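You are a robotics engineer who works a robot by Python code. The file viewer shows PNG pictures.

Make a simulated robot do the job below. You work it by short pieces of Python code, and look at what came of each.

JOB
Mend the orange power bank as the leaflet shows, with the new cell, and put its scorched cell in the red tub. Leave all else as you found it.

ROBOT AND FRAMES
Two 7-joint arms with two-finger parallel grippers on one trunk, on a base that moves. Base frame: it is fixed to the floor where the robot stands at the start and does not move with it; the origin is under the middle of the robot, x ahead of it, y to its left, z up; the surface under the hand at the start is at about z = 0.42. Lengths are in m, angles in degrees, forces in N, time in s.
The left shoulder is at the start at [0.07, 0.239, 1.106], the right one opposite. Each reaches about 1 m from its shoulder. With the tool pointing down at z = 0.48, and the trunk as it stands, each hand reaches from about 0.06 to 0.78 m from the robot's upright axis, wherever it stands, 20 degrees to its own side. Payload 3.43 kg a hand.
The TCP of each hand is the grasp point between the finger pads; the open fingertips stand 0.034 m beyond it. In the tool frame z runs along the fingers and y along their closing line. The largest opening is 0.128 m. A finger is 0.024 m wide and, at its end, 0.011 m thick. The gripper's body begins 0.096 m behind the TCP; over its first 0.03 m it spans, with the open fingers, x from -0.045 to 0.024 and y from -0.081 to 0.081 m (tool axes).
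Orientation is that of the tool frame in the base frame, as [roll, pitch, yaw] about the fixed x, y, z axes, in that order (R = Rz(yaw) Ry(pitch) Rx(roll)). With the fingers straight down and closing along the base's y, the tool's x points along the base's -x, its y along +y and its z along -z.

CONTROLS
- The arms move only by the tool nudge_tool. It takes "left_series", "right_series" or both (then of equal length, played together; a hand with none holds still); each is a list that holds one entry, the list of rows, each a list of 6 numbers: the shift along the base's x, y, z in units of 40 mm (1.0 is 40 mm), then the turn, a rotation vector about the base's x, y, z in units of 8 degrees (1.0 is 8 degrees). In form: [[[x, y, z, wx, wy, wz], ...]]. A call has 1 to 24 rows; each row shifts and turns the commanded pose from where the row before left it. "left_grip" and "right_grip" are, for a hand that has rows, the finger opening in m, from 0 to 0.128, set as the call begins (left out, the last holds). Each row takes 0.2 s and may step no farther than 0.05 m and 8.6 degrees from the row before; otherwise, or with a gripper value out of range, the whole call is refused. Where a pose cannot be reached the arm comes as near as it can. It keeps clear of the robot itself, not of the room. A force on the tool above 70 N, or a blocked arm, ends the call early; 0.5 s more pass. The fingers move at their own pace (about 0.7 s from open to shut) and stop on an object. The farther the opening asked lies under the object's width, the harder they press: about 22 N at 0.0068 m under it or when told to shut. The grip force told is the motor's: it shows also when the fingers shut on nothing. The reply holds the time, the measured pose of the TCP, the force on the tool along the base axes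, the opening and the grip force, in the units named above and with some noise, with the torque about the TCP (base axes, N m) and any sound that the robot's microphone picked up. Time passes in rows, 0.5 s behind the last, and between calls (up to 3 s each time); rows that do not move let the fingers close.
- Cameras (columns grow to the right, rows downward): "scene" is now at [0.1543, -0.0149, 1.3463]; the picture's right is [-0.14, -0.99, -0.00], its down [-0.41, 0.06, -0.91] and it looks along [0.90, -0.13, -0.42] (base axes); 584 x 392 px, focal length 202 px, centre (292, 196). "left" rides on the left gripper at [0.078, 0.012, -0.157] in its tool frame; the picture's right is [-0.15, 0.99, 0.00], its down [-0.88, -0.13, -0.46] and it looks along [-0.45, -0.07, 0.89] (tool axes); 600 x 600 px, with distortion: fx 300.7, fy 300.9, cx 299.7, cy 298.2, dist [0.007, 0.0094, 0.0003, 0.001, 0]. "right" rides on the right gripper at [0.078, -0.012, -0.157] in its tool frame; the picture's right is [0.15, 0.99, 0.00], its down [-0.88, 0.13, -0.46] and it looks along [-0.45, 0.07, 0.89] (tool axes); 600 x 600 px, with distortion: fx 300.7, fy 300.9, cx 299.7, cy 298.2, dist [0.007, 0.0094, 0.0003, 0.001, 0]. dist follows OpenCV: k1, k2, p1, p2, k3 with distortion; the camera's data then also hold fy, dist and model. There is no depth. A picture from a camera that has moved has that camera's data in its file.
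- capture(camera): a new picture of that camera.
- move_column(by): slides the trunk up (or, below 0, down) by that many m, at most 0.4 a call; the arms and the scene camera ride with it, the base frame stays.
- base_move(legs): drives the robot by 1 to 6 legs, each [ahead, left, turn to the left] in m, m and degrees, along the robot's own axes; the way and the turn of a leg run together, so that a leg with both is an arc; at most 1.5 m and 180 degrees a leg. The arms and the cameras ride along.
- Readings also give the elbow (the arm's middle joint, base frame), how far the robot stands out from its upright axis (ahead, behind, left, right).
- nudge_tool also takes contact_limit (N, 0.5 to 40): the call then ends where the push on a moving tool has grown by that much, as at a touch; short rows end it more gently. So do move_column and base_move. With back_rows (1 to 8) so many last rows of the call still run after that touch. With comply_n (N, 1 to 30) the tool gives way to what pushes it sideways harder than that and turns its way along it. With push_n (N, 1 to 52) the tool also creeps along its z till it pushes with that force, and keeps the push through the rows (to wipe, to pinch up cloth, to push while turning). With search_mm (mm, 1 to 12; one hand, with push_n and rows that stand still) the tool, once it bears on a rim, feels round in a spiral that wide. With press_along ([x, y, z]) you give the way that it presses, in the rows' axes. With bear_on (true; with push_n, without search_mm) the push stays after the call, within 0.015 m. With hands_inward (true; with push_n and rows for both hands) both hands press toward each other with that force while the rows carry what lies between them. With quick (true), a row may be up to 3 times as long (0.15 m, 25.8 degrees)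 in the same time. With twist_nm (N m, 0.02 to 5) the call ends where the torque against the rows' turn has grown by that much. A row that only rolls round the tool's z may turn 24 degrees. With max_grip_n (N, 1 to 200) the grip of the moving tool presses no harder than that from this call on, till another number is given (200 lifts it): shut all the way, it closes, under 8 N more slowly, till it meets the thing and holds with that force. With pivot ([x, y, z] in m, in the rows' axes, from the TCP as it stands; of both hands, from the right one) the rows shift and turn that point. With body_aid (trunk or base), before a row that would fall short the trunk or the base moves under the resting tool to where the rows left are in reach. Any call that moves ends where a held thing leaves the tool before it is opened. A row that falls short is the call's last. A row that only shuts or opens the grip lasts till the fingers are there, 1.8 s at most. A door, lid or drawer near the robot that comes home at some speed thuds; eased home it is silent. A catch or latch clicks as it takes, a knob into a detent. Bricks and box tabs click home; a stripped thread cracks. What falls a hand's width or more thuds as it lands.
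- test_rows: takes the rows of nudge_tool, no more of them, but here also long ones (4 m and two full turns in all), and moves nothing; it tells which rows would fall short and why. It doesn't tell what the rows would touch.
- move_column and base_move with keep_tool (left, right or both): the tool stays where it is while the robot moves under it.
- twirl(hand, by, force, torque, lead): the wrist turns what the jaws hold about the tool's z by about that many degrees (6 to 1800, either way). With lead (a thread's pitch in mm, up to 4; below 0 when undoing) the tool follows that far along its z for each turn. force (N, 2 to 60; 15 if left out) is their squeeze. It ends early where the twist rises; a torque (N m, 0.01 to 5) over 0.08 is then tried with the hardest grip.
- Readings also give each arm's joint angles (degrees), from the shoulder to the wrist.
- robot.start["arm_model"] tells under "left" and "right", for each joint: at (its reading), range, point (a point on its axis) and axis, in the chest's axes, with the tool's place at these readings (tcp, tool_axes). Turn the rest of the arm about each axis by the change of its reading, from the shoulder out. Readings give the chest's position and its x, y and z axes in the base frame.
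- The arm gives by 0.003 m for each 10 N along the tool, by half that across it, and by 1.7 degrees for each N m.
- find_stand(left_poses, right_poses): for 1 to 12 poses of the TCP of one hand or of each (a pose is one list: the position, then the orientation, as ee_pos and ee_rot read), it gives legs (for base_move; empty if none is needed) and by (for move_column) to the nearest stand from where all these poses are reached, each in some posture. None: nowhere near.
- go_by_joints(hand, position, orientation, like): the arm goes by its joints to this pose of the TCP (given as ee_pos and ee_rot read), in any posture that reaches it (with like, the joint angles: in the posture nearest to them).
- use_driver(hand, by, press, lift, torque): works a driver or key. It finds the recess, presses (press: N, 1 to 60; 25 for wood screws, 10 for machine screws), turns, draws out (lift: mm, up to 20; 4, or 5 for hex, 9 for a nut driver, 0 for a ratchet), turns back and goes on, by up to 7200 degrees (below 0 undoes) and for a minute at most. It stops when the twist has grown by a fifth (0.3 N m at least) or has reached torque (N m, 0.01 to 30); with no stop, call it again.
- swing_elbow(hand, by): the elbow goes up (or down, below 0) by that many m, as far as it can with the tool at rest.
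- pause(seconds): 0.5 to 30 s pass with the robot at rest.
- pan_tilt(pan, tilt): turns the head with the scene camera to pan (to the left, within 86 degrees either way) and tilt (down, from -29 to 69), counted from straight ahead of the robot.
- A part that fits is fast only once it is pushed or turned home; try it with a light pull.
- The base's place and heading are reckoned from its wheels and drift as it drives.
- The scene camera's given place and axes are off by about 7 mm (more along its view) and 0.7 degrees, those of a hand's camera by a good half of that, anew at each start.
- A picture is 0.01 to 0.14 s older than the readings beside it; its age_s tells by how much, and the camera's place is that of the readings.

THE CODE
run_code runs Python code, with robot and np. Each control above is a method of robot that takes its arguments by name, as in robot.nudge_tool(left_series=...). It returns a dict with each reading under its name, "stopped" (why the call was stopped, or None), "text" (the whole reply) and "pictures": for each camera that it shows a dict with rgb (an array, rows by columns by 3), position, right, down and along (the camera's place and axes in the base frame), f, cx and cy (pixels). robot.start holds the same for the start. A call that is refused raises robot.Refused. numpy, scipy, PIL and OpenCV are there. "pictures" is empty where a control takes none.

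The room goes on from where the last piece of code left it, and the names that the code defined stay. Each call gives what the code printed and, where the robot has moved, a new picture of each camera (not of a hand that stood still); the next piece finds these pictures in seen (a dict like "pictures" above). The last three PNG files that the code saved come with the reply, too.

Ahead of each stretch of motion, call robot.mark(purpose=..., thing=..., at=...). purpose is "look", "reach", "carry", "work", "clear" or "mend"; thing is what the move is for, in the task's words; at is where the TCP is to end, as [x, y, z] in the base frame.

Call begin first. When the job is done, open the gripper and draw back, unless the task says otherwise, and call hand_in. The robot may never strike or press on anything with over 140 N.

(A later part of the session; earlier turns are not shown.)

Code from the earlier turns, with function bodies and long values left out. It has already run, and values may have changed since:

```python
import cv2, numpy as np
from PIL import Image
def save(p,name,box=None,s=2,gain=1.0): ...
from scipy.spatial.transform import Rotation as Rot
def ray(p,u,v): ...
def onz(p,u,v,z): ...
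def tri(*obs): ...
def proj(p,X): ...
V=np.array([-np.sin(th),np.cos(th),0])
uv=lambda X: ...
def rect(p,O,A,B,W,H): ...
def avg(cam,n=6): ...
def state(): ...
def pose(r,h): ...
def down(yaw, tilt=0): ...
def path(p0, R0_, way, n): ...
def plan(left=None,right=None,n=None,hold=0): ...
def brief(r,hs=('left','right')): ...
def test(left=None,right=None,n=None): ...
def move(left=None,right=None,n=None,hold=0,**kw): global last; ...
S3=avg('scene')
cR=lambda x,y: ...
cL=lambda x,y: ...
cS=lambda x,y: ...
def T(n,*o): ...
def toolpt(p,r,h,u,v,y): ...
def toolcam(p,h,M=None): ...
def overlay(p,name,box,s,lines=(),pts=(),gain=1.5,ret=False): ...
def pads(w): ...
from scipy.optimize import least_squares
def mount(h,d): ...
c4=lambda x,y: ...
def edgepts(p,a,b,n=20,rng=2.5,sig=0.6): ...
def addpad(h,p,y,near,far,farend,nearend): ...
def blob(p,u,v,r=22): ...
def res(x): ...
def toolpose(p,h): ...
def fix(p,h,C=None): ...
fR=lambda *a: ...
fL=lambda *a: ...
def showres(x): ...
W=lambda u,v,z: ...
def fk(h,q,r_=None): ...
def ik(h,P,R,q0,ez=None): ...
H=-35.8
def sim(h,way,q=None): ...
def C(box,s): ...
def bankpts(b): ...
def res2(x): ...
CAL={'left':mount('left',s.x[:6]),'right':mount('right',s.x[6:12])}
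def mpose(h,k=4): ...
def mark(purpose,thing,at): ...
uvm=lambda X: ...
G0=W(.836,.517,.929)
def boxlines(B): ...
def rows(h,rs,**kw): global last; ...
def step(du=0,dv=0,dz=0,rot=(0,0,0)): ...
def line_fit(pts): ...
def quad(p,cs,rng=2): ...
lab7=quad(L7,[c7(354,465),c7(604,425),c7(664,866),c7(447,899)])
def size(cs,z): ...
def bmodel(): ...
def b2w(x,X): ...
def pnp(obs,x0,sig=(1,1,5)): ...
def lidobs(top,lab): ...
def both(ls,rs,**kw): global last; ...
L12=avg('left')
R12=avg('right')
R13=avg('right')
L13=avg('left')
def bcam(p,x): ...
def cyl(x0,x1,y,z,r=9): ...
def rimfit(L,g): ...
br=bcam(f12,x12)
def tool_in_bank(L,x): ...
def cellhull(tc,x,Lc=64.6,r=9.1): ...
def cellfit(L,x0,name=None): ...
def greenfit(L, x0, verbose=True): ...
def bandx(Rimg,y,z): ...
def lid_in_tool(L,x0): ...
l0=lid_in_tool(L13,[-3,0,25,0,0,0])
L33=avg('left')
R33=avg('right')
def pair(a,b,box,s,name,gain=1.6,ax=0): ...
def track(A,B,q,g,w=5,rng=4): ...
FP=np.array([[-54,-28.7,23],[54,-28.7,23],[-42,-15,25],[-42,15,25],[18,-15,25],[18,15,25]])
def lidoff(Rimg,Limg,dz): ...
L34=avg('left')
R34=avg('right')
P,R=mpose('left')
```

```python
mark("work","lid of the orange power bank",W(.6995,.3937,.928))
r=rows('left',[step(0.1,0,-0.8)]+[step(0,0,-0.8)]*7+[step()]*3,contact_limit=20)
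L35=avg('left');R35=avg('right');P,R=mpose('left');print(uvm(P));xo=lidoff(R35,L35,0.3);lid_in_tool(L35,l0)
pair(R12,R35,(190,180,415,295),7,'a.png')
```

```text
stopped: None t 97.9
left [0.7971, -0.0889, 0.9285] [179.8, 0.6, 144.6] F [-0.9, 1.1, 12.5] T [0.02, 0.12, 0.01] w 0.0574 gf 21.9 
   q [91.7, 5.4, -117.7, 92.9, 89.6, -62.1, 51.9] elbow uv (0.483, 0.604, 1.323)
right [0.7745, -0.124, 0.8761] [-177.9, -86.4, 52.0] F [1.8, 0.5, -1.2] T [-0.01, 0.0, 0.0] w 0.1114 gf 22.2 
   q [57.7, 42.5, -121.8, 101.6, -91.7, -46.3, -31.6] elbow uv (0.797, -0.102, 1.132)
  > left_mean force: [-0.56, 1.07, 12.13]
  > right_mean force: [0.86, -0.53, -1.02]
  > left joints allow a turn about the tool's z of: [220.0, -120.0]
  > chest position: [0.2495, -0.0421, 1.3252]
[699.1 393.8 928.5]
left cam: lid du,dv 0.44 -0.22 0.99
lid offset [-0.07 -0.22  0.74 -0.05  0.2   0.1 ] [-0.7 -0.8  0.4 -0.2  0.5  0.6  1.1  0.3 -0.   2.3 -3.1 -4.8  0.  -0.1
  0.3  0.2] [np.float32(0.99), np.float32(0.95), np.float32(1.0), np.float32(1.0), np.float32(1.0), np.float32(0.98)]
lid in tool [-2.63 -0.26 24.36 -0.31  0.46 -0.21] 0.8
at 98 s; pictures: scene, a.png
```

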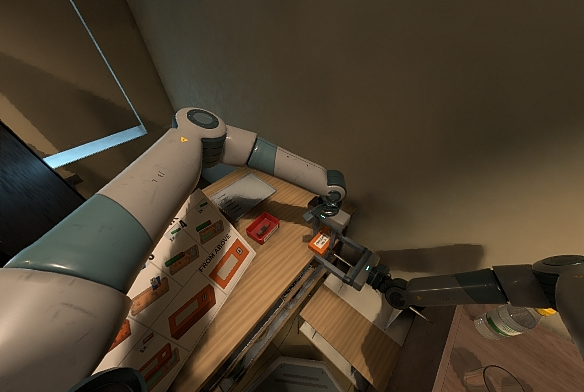

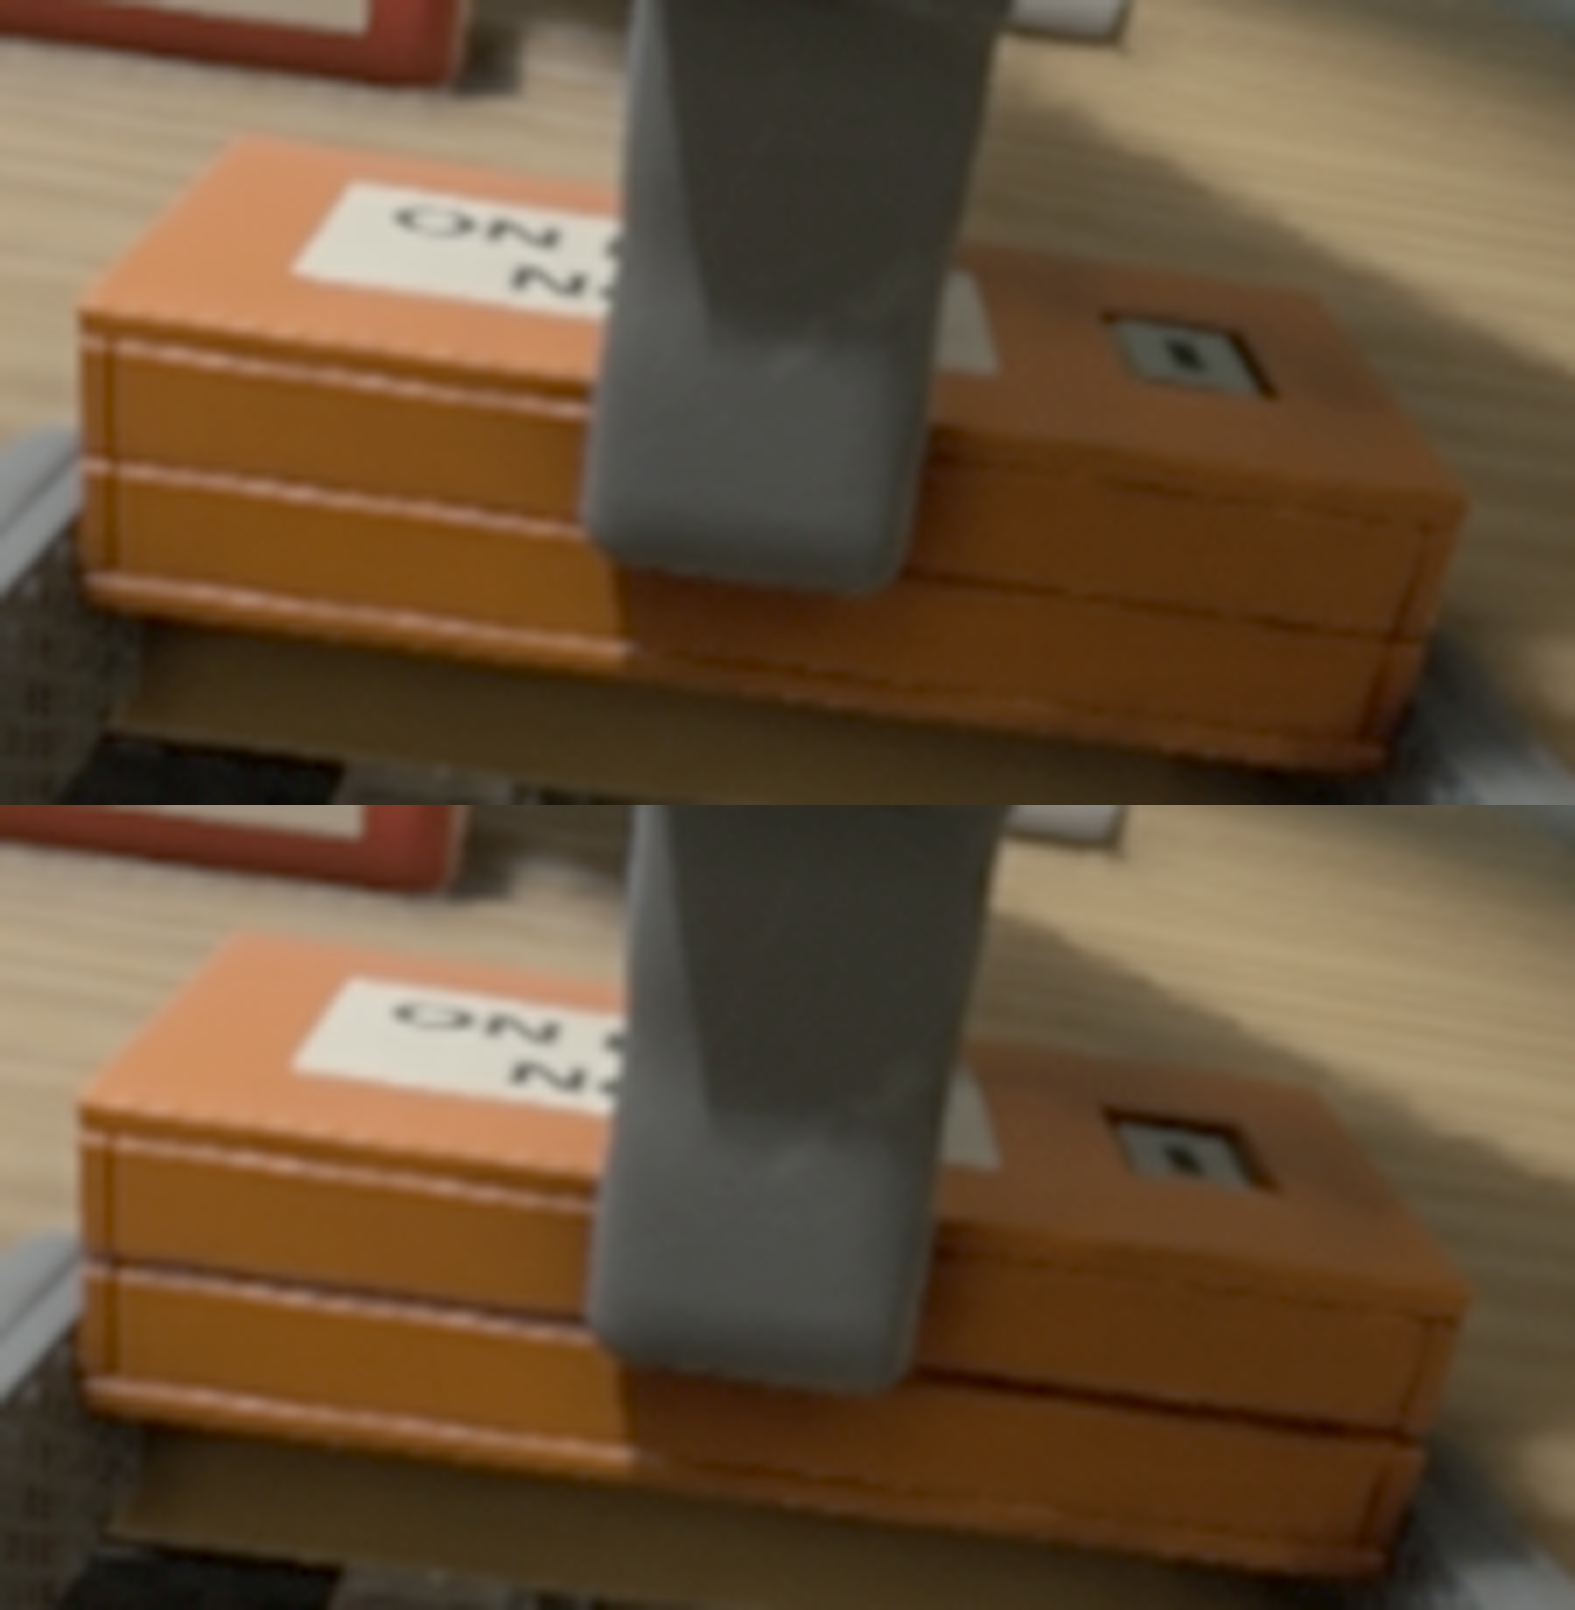

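```python
r=rows('left',[step(0,0,-0.6)]*5+[step()]*3)
L35=avg('left');R35=avg('right');P,R=mpose('left');print(uvm(P));xo=lidoff(R35,L35,0.1);lid_in_tool(L35,l0)
pair(R12,R35,(190,180,415,295),7,'a.png')
```

```text
stopped: None t 99.6
left [0.7987, -0.0901, 0.9276] [179.9, 0.7, 144.6] F [-1.7, 0.9, 18.8] T [0.03, 0.16, 0.0] w 0.0574 gf 22.1 
   q [91.5, 5.4, -117.7, 92.8, 89.5, -62.0, 51.8] elbow uv (0.482, 0.603, 1.32)
right [0.7744, -0.124, 0.8761] [-177.9, -86.4, 51.9] F [1.0, 0.1, -2.4] T [-0.02, 0.02, -0.04] w 0.1114 gf 22.4 
   q [57.7, 42.5, -121.7, 101.6, -91.6, -46.3, -31.6] elbow uv (0.797, -0.102, 1.132)
  > left_mean force: [-1.19, 0.45, 18.5]
  > right_mean force: [0.92, 0.08, -2.37]
  > left joints allow a turn about the tool's z of: [220.0, -120.0]
  > chest position: [0.2476, -0.044, 1.3248]
  > heard: snap
[699.9 393.8 927.6]
left cam: lid du,dv 0.65 -0.26 0.99
lid offset [ 0.11 -0.21 -0.03 -0.03 -0.11 -0.1 ] [-0.7 -0.2  0.2  0.3  0.3 -0.4  0.6  1.2  0.5  0.6 -2.5 -3.6  0.2 -0.1
 -0.2 -0.2] [np.float32(0.99), np.float32(0.96), np.float32(1.0), np.float32(1.0), np.float32(1.0), np.float32(0.98)]
lid in tool [-2.64 -0.25 24.36 -0.17  0.77 -0.23] 1.32
at 100 s; pictures: scene, a.png
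```

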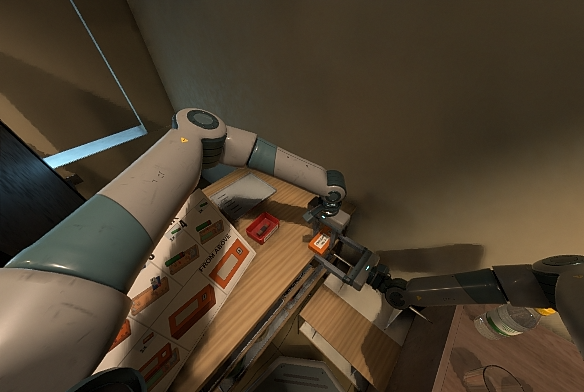

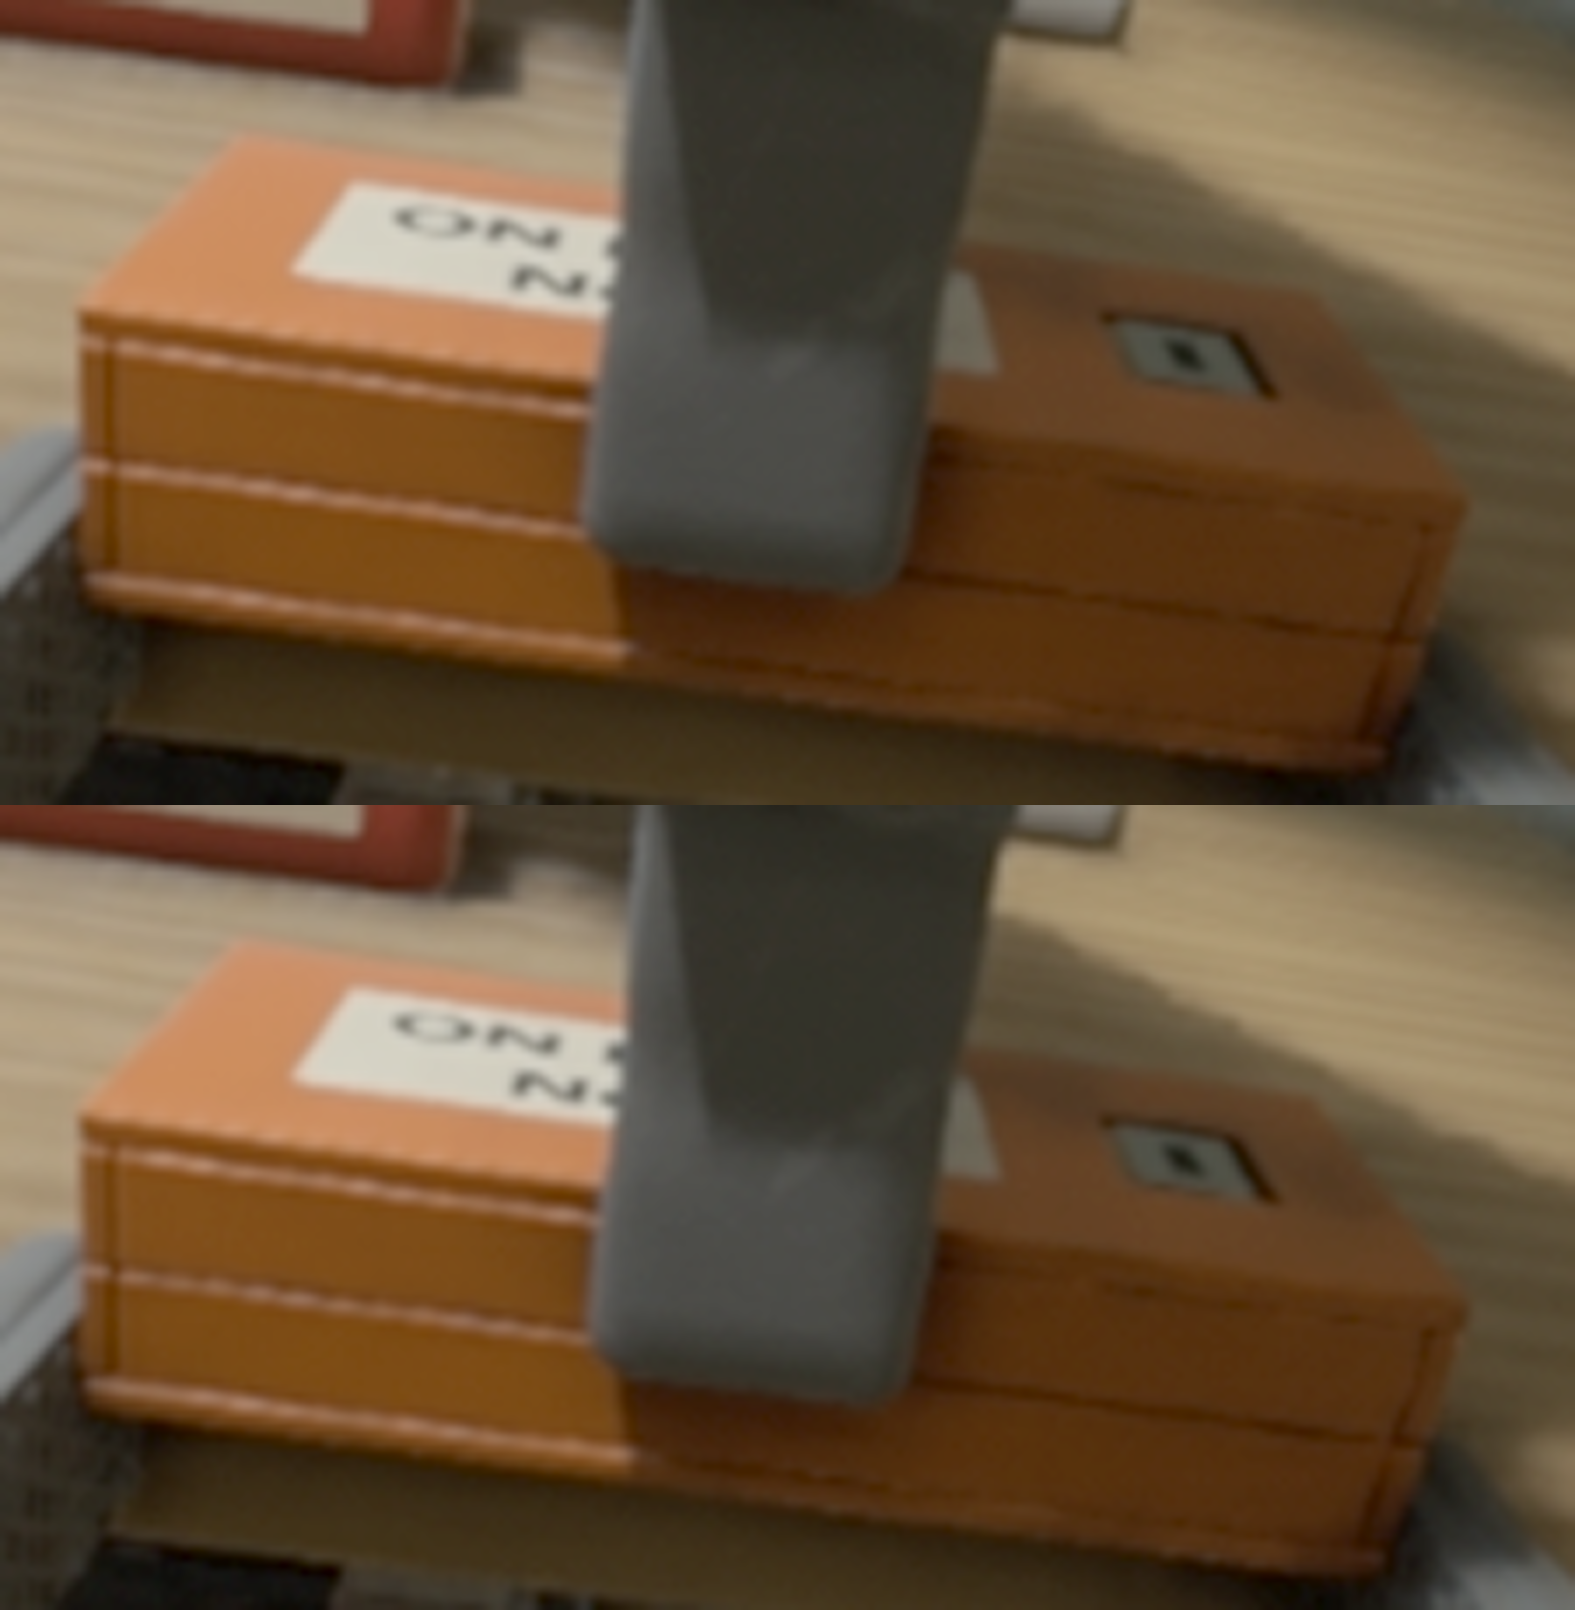

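```python
mark("work","lid of the orange power bank",W(.6995,.3937,.929))
r=rows('left',[step(0,0,2.2)]*3+[step(0,0,1.0)]*2+[step()]*4)
L36=avg('left');R36=avg('right');P,R=mpose('left');print(uvm(P));xo=lidoff(R36,L36,0.1)
```

```text
stopped: None t 101.5
left [0.7964, -0.0887, 0.9282] [-180.0, 0.8, 144.6] F [0.6, -2.1, -2.2] T [-0.02, 0.01, 0.08] w 0.0574 gf 22.0 
   q [91.7, 5.6, -117.6, 93.3, 89.2, -62.1, 52.3] elbow uv (0.48, 0.607, 1.324)
right [0.7747, -0.1236, 0.8767] [-179.2, -86.6, 53.4] F [-0.4, 2.1, 0.3] T [-0.06, -0.04, 0.06] w 0.1114 gf 21.8 
   q [57.7, 42.6, -121.7, 101.9, -91.6, -46.2, -31.9] elbow uv (0.8, -0.102, 1.133)
  > left_mean force: [0.76, -1.64, -1.94]
  > right_mean force: [-0.85, 1.57, 0.5]
  > left joints allow a turn about the tool's z of: [220.0, -120.0]
  > chest position: [0.2499, -0.043, 1.3253]
[699.2 394.3 927.9]
left cam: lid du,dv 0.75 -0.19 0.91
lid offset [ 0.08 -0.13 -0.06 -0.05 -0.01 -0.1 ] [-0.6 -0.3  0.4  0.1  0.3 -0.2  0.7  0.8  0.3  0.8 -2.8 -2.5  0.2 -0.1
 -0.  -0.2] [np.float32(0.99), np.float32(0.96), np.float32(1.0), np.float32(1.0), np.float32(1.0), np.float32(0.98)]
at 102 s; pictures: scene
```

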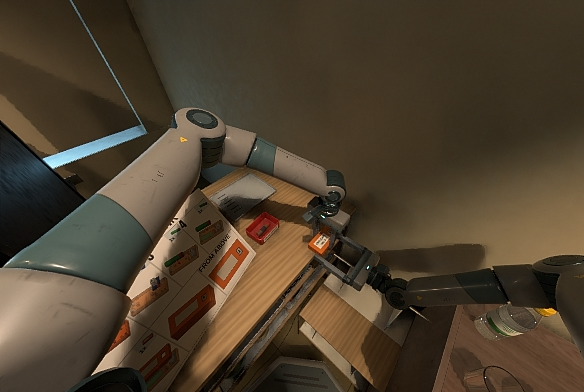

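```python
mark("clear","lower shell of the orange power bank",W(.685,.30,.96))
r=rows('right',[step()],right_grip=0.128)
mark("carry","orange power bank",G0)
r=move(left=[(W(.702,.425,.943),down(H+.2)),(W(.77,.48,.955),down(H+.4)),(W(.831,.514,.948),down(H+.6)),(W(.8355,.5165,.934),down(H+.6))],
       right=[(W(.70,.33,.893),down(H-90,-84)),(W(.685,.30,.96),down(H-90,-76))],n=13)
L37=avg('left');R37=avg('right');print(uvm(mpose('left')[0]))
save(R37,'a.png',box=(330,160,500,300),s=7,gain=1.6)
```

```text
stopped: None t 102.2
left [0.7961, -0.0883, 0.9283] [179.8, 0.6, 144.5] F [0.0, -0.3, -0.7] T [-0.01, 0.01, 0.02] w 0.0574 gf 21.9 
   q [91.7, 5.6, -117.6, 93.3, 89.3, -62.2, 52.2] elbow uv (0.48, 0.607, 1.324)
right [0.7749, -0.1243, 0.8764] [-178.3, -86.5, 52.4] F [0.6, -0.5, 1.5] T [0.01, -0.02, 0.03] w 0.1279 gf 0.2 
   q [57.7, 42.6, -121.8, 101.8, -91.7, -46.3, -31.7] elbow uv (0.799, -0.103, 1.132)
  > left_mean force: [0.33, -0.89, -2.15]
  > right_mean force: [-0.49, 1.12, 0.19]
  > right joints allow a turn about the tool's z of: [200.0, -140.0]
  > chest position: [0.2499, -0.0431, 1.3253]
stopped: None t 105.3
left [0.9813, -0.0706, 0.9356] [-179.9, 0.2, 144.5] F [0.0, -0.4, -2.0] T [0.0, -0.01, -0.04] w 0.0574 gf 21.6 
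   q [85.1, -2.0, -111.1, 47.4, 100.9, -71.0, 13.1] elbow uv (0.508, 0.559, 1.277)
right [0.7312, -0.1581, 0.961] [-179.6, -75.9, 54.0] F [0.3, 0.0, 0.7] T [-0.02, 0.01, 0.04] w 0.1279 gf 0.1 
   q [68.8, 55.5, -124.1, 125.3, -67.2, -34.2, -55.6] elbow uv (0.814, -0.179, 1.21)
  > left joints allow a turn about the tool's z of: [180.0, -160.0]
  > right joints allow a turn about the tool's z of: [360.0, -120.0]
  > chest position: [0.2502, -0.0437, 1.3244]
[837.  516.3 935. ]
at 105 s; pictures: scene, right, left, a.png
```

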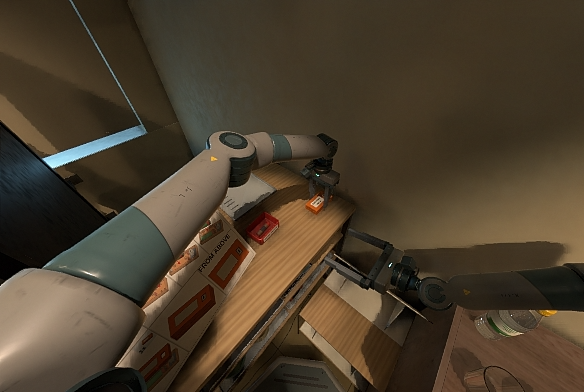

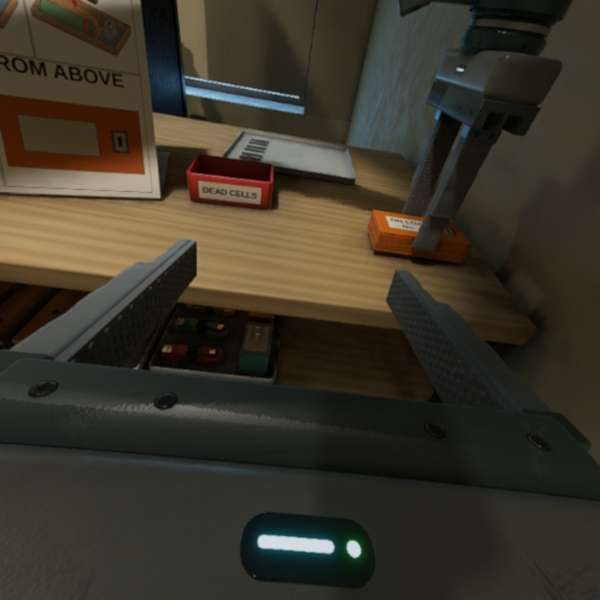

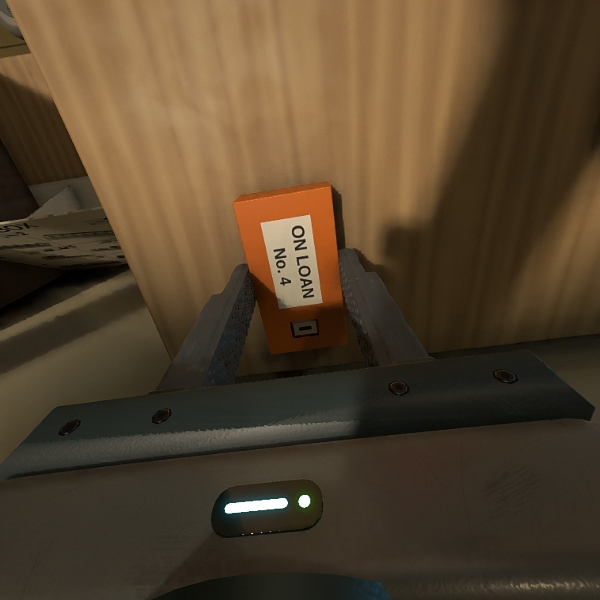

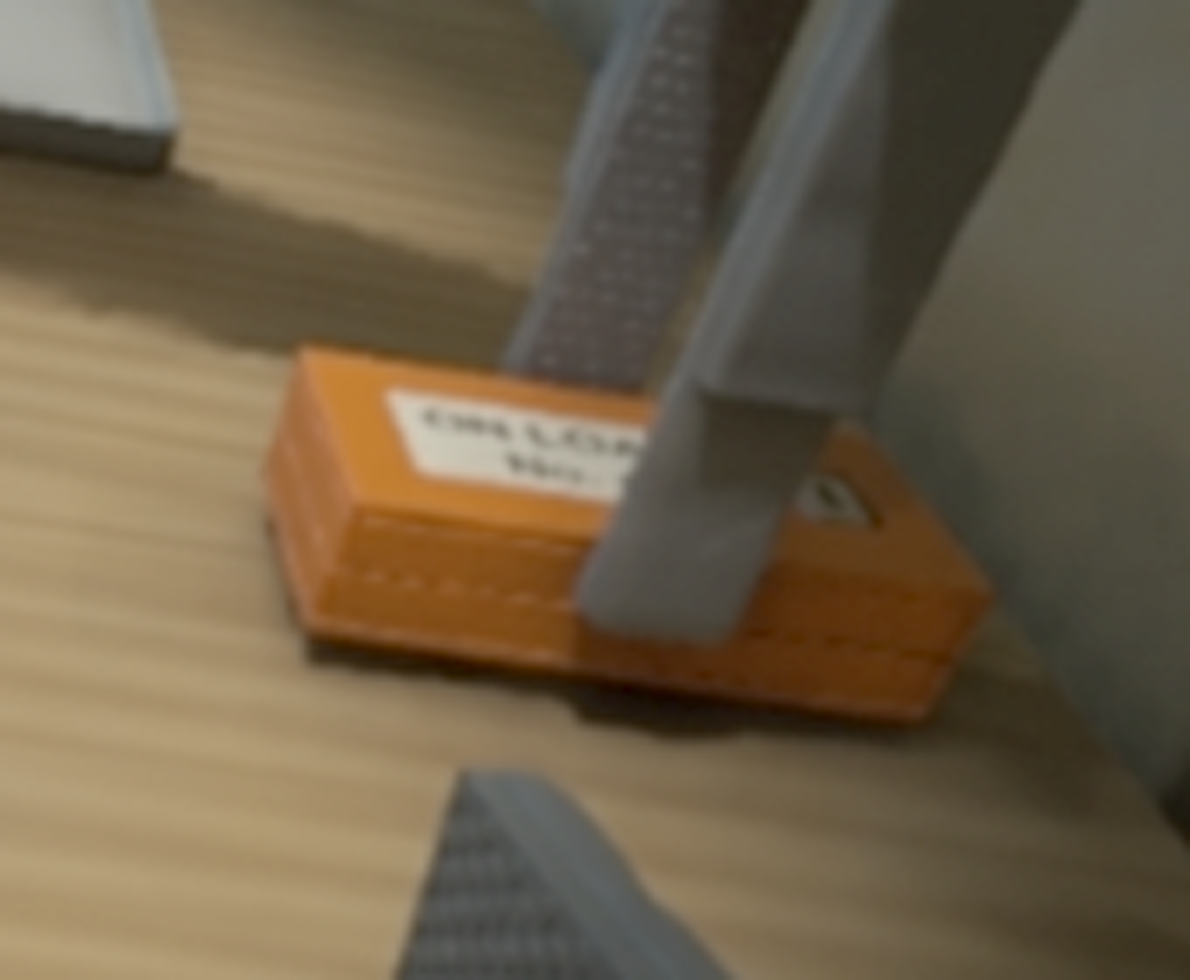

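```python
mark("carry","orange power bank",G0)
r=rows('left',[step(0,0,-2)]*2+[step(0,0,-0.8)]*5,contact_limit=3)
z=mpose('left')[0][2];print(z)
assert z<0.9297
mark("clear","orange power bank",W(.73,.53,1.13))
r=rows('left',[step()],left_grip=0.09)
r=move(left=[(W(.834,.517,.975),down(H+.6)),(W(.73,.53,1.13),down(H+.6))])
L38=avg('left');R38=avg('right');S38=avg('scene')
save(R38,'a.png',box=(150,110,520,300),s=5,gain=1.5)
save(L38,'b.png',box=(150,20,500,380),s=4,gain=1.3)
pair(S3,S38,(0,130,584,392),3,'c.png',gain=1.4)
```

```text
stopped: None t 106.8
left [0.981, -0.0713, 0.9288] [-179.9, 0.4, 144.4] F [-0.2, 0.9, 0.5] T [-0.04, -0.1, 0.01] w 0.0574 gf 21.9 
   q [84.4, -2.3, -111.1, 46.8, 100.4, -70.5, 12.9] elbow uv (0.513, 0.553, 1.273)
right [0.7311, -0.1581, 0.9608] [-179.6, -75.9, 54.0] F [-0.1, -0.3, -0.8] T [-0.02, -0.01, 0.02] w 0.1279 gf 0.0 
   q [68.7, 55.5, -124.1, 125.3, -67.3, -34.1, -55.5] elbow uv (0.811, -0.177, 1.213)
  > left joints allow a turn about the tool's z of: [180.0, -160.0]
  > chest position: [0.2499, -0.0437, 1.3244]
0.9281695842444386
stopped: None t 107.8
left [0.9806, -0.0702, 0.9275] [-179.8, -0.4, 144.5] F [-0.1, -0.6, 0.2] T [0.0, 0.01, -0.01] w 0.0901 gf 0.2 
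   q [84.1, -2.8, -111.0, 45.5, 100.7, -71.3, 12.2] elbow uv (0.514, 0.551, 1.268)
right [0.7312, -0.158, 0.9608] [-179.6, -75.9, 54.0] F [0.5, -0.7, 0.0] T [-0.02, 0.01, 0.01] w 0.1279 gf 0.0 
   q [68.7, 55.5, -124.1, 125.3, -67.2, -34.1, -55.5] elbow uv (0.811, -0.177, 1.213)
  > left_mean force: [0.21, 0.36, 0.44]
  > right_mean force: [0.02, 0.09, -0.03]
  > left joints allow a turn about the tool's z of: [180.0, -160.0]
  > chest position: [0.2499, -0.0437, 1.3244]
stopped: None t 110.1
left [0.9012, 0.0051, 1.1292] [179.9, 0.3, 144.9] F [0.3, -0.1, -0.1] T [0.02, 0.01, -0.01] w 0.0901 gf 0.2 
   q [105.9, 16.5, -108.8, 84.7, 106.4, -77.5, 28.9] elbow uv (0.415, 0.655, 1.429)
  > left joints allow a turn about the tool's z of: [200.0, -160.0]
  > chest position: [0.2499, -0.0432, 1.3246]
at 110 s; pictures: scene, left, a.png, b.png, c.png
```

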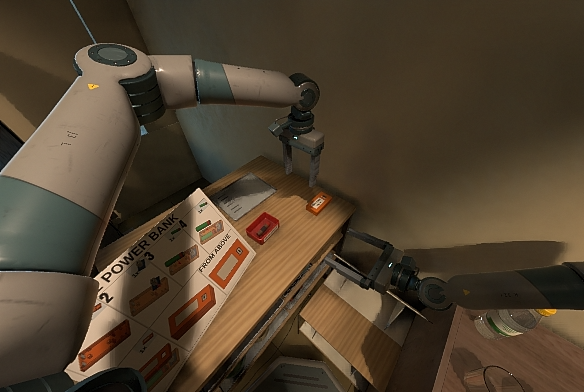

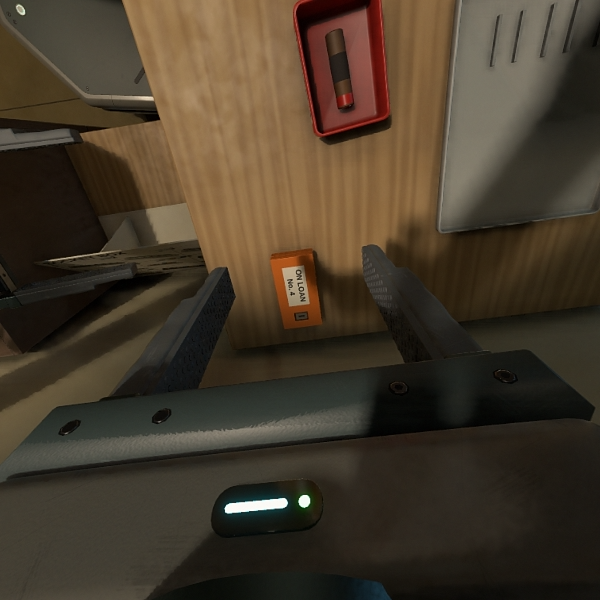

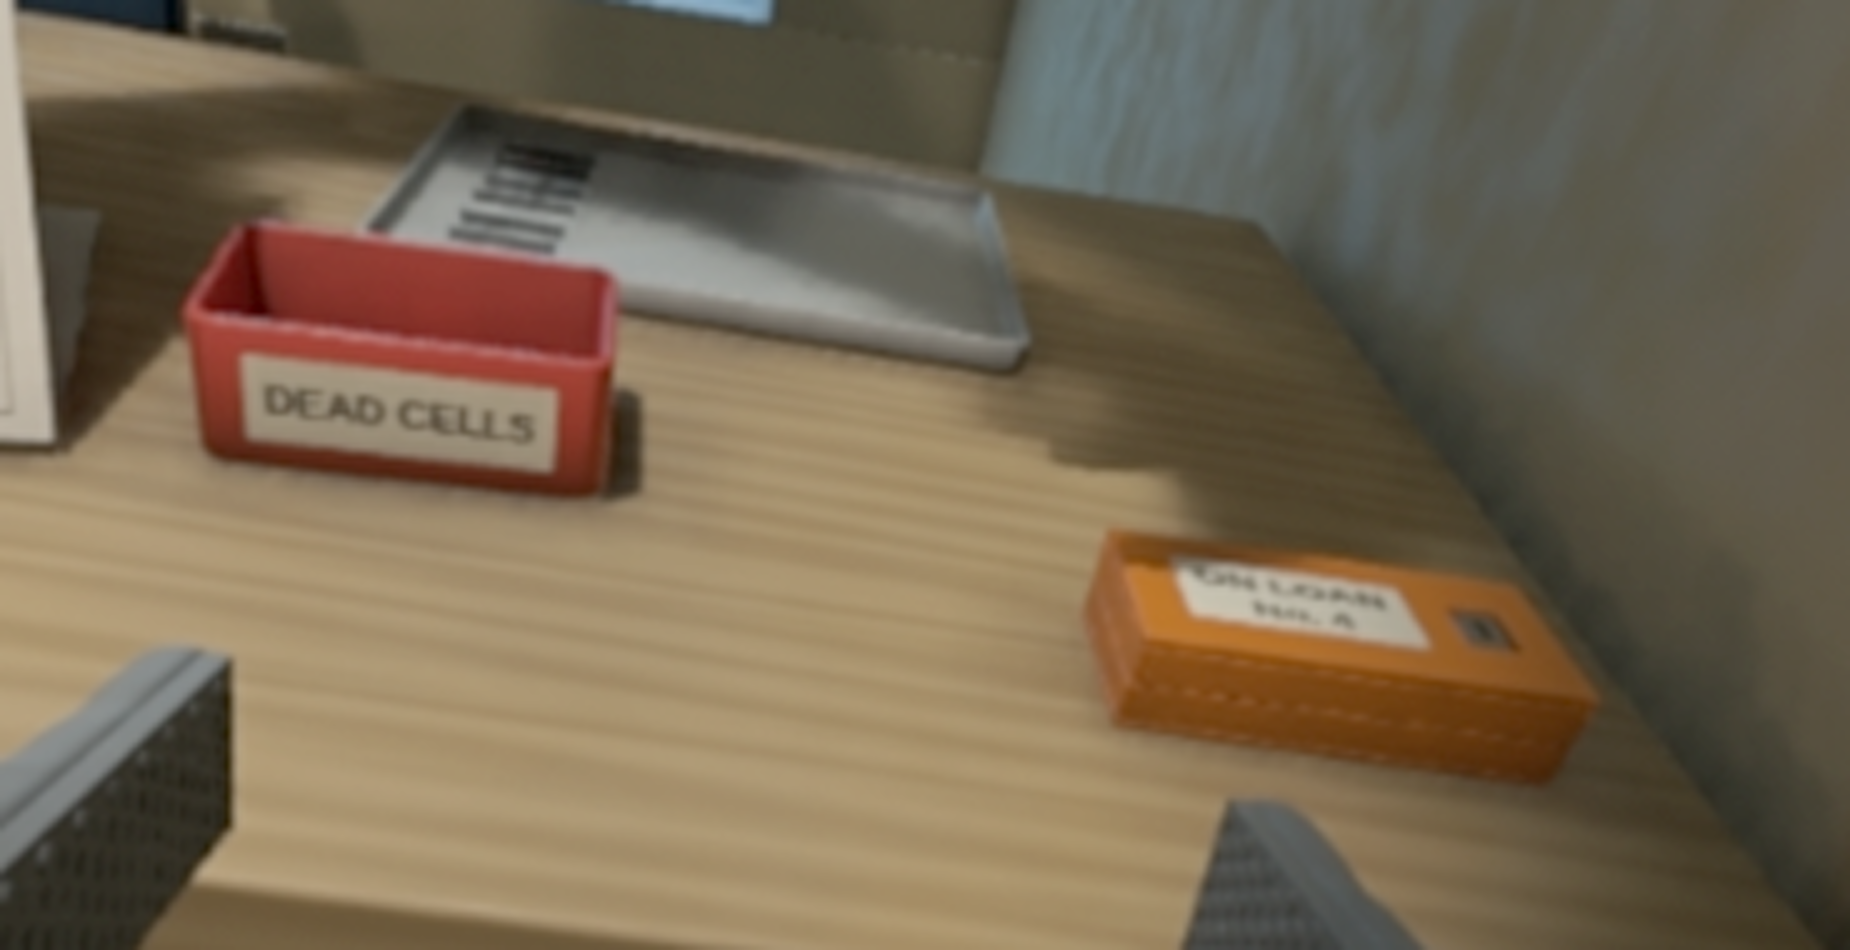

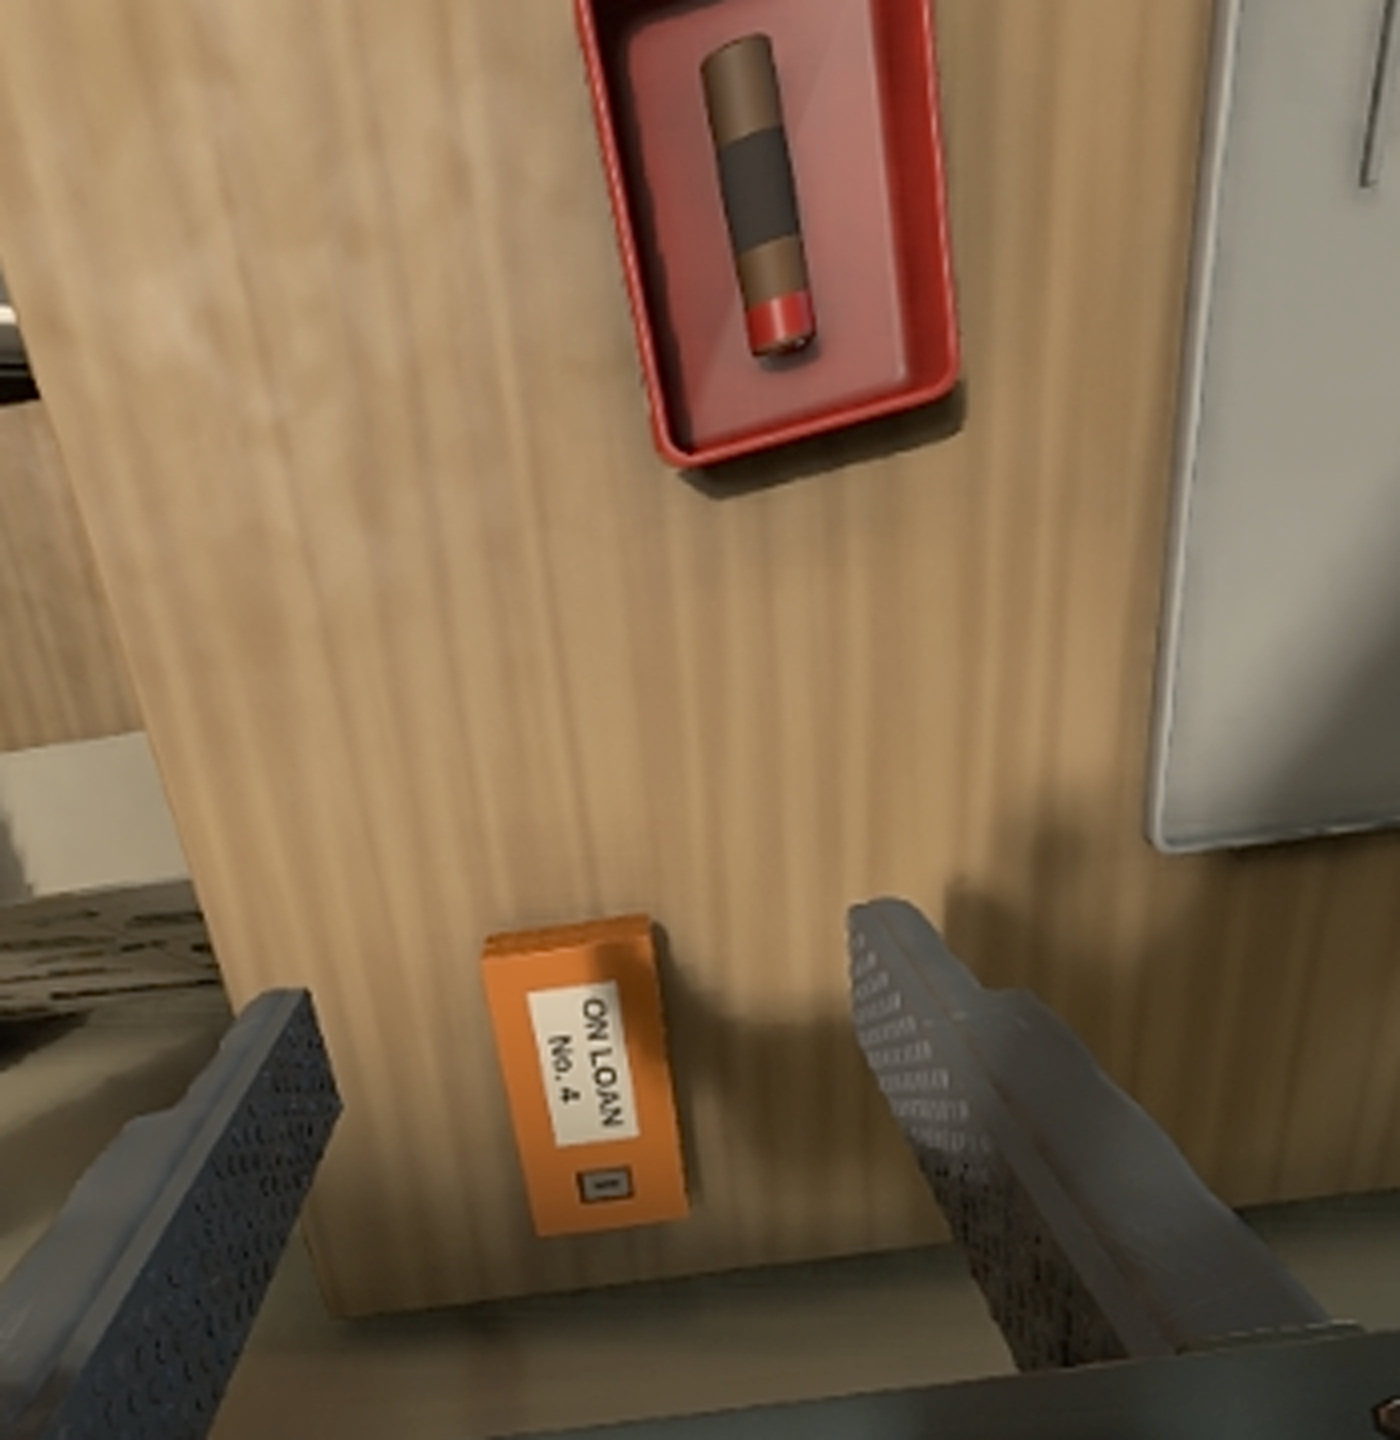

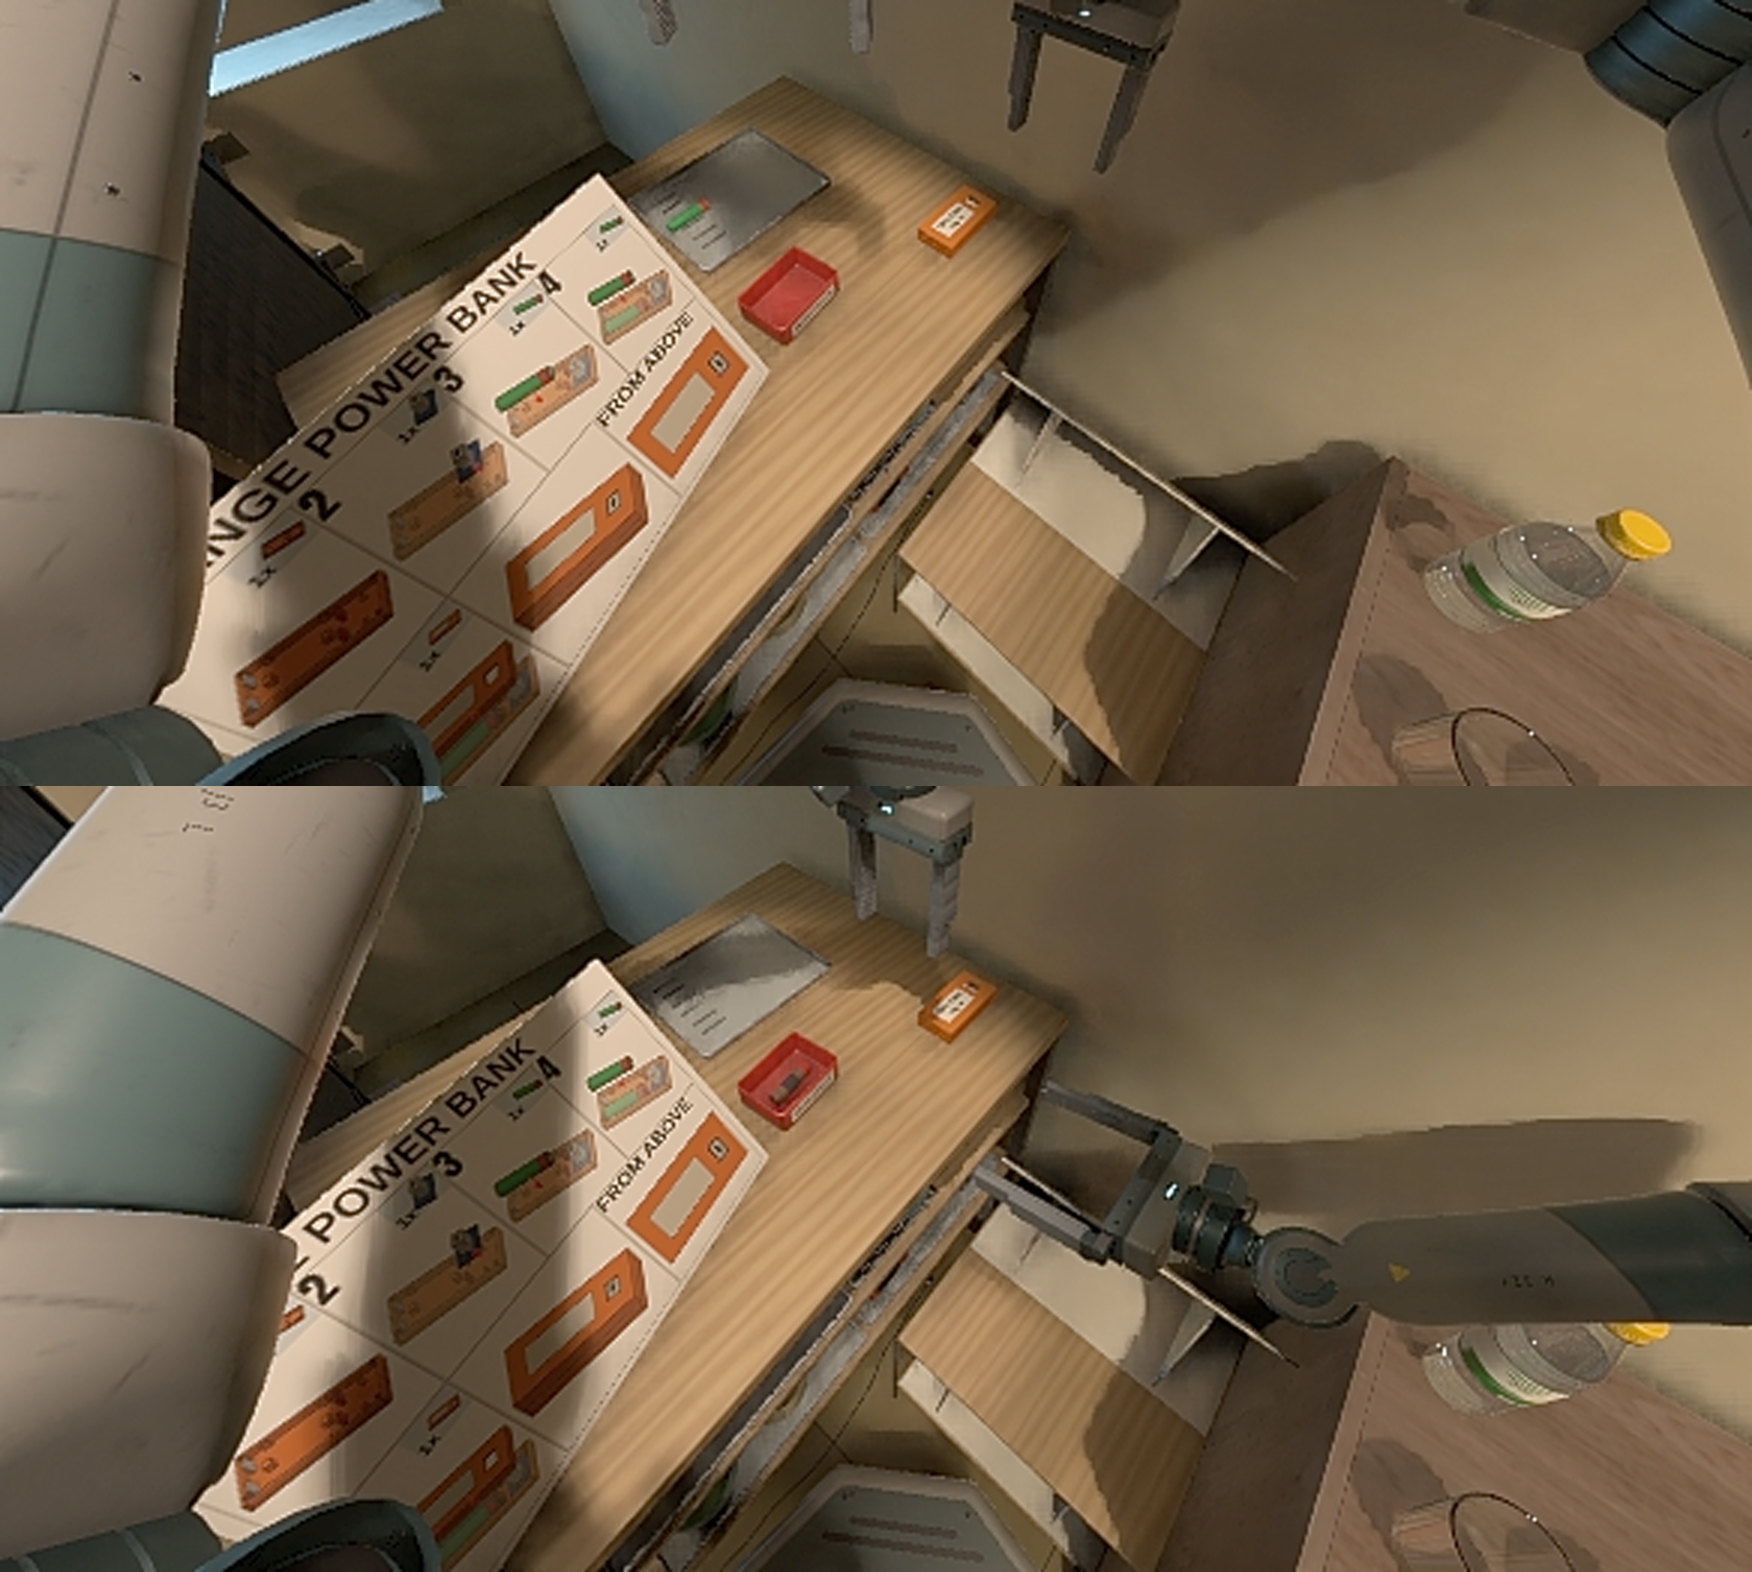

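Request:
hand_in()

```text
Handed in.
```

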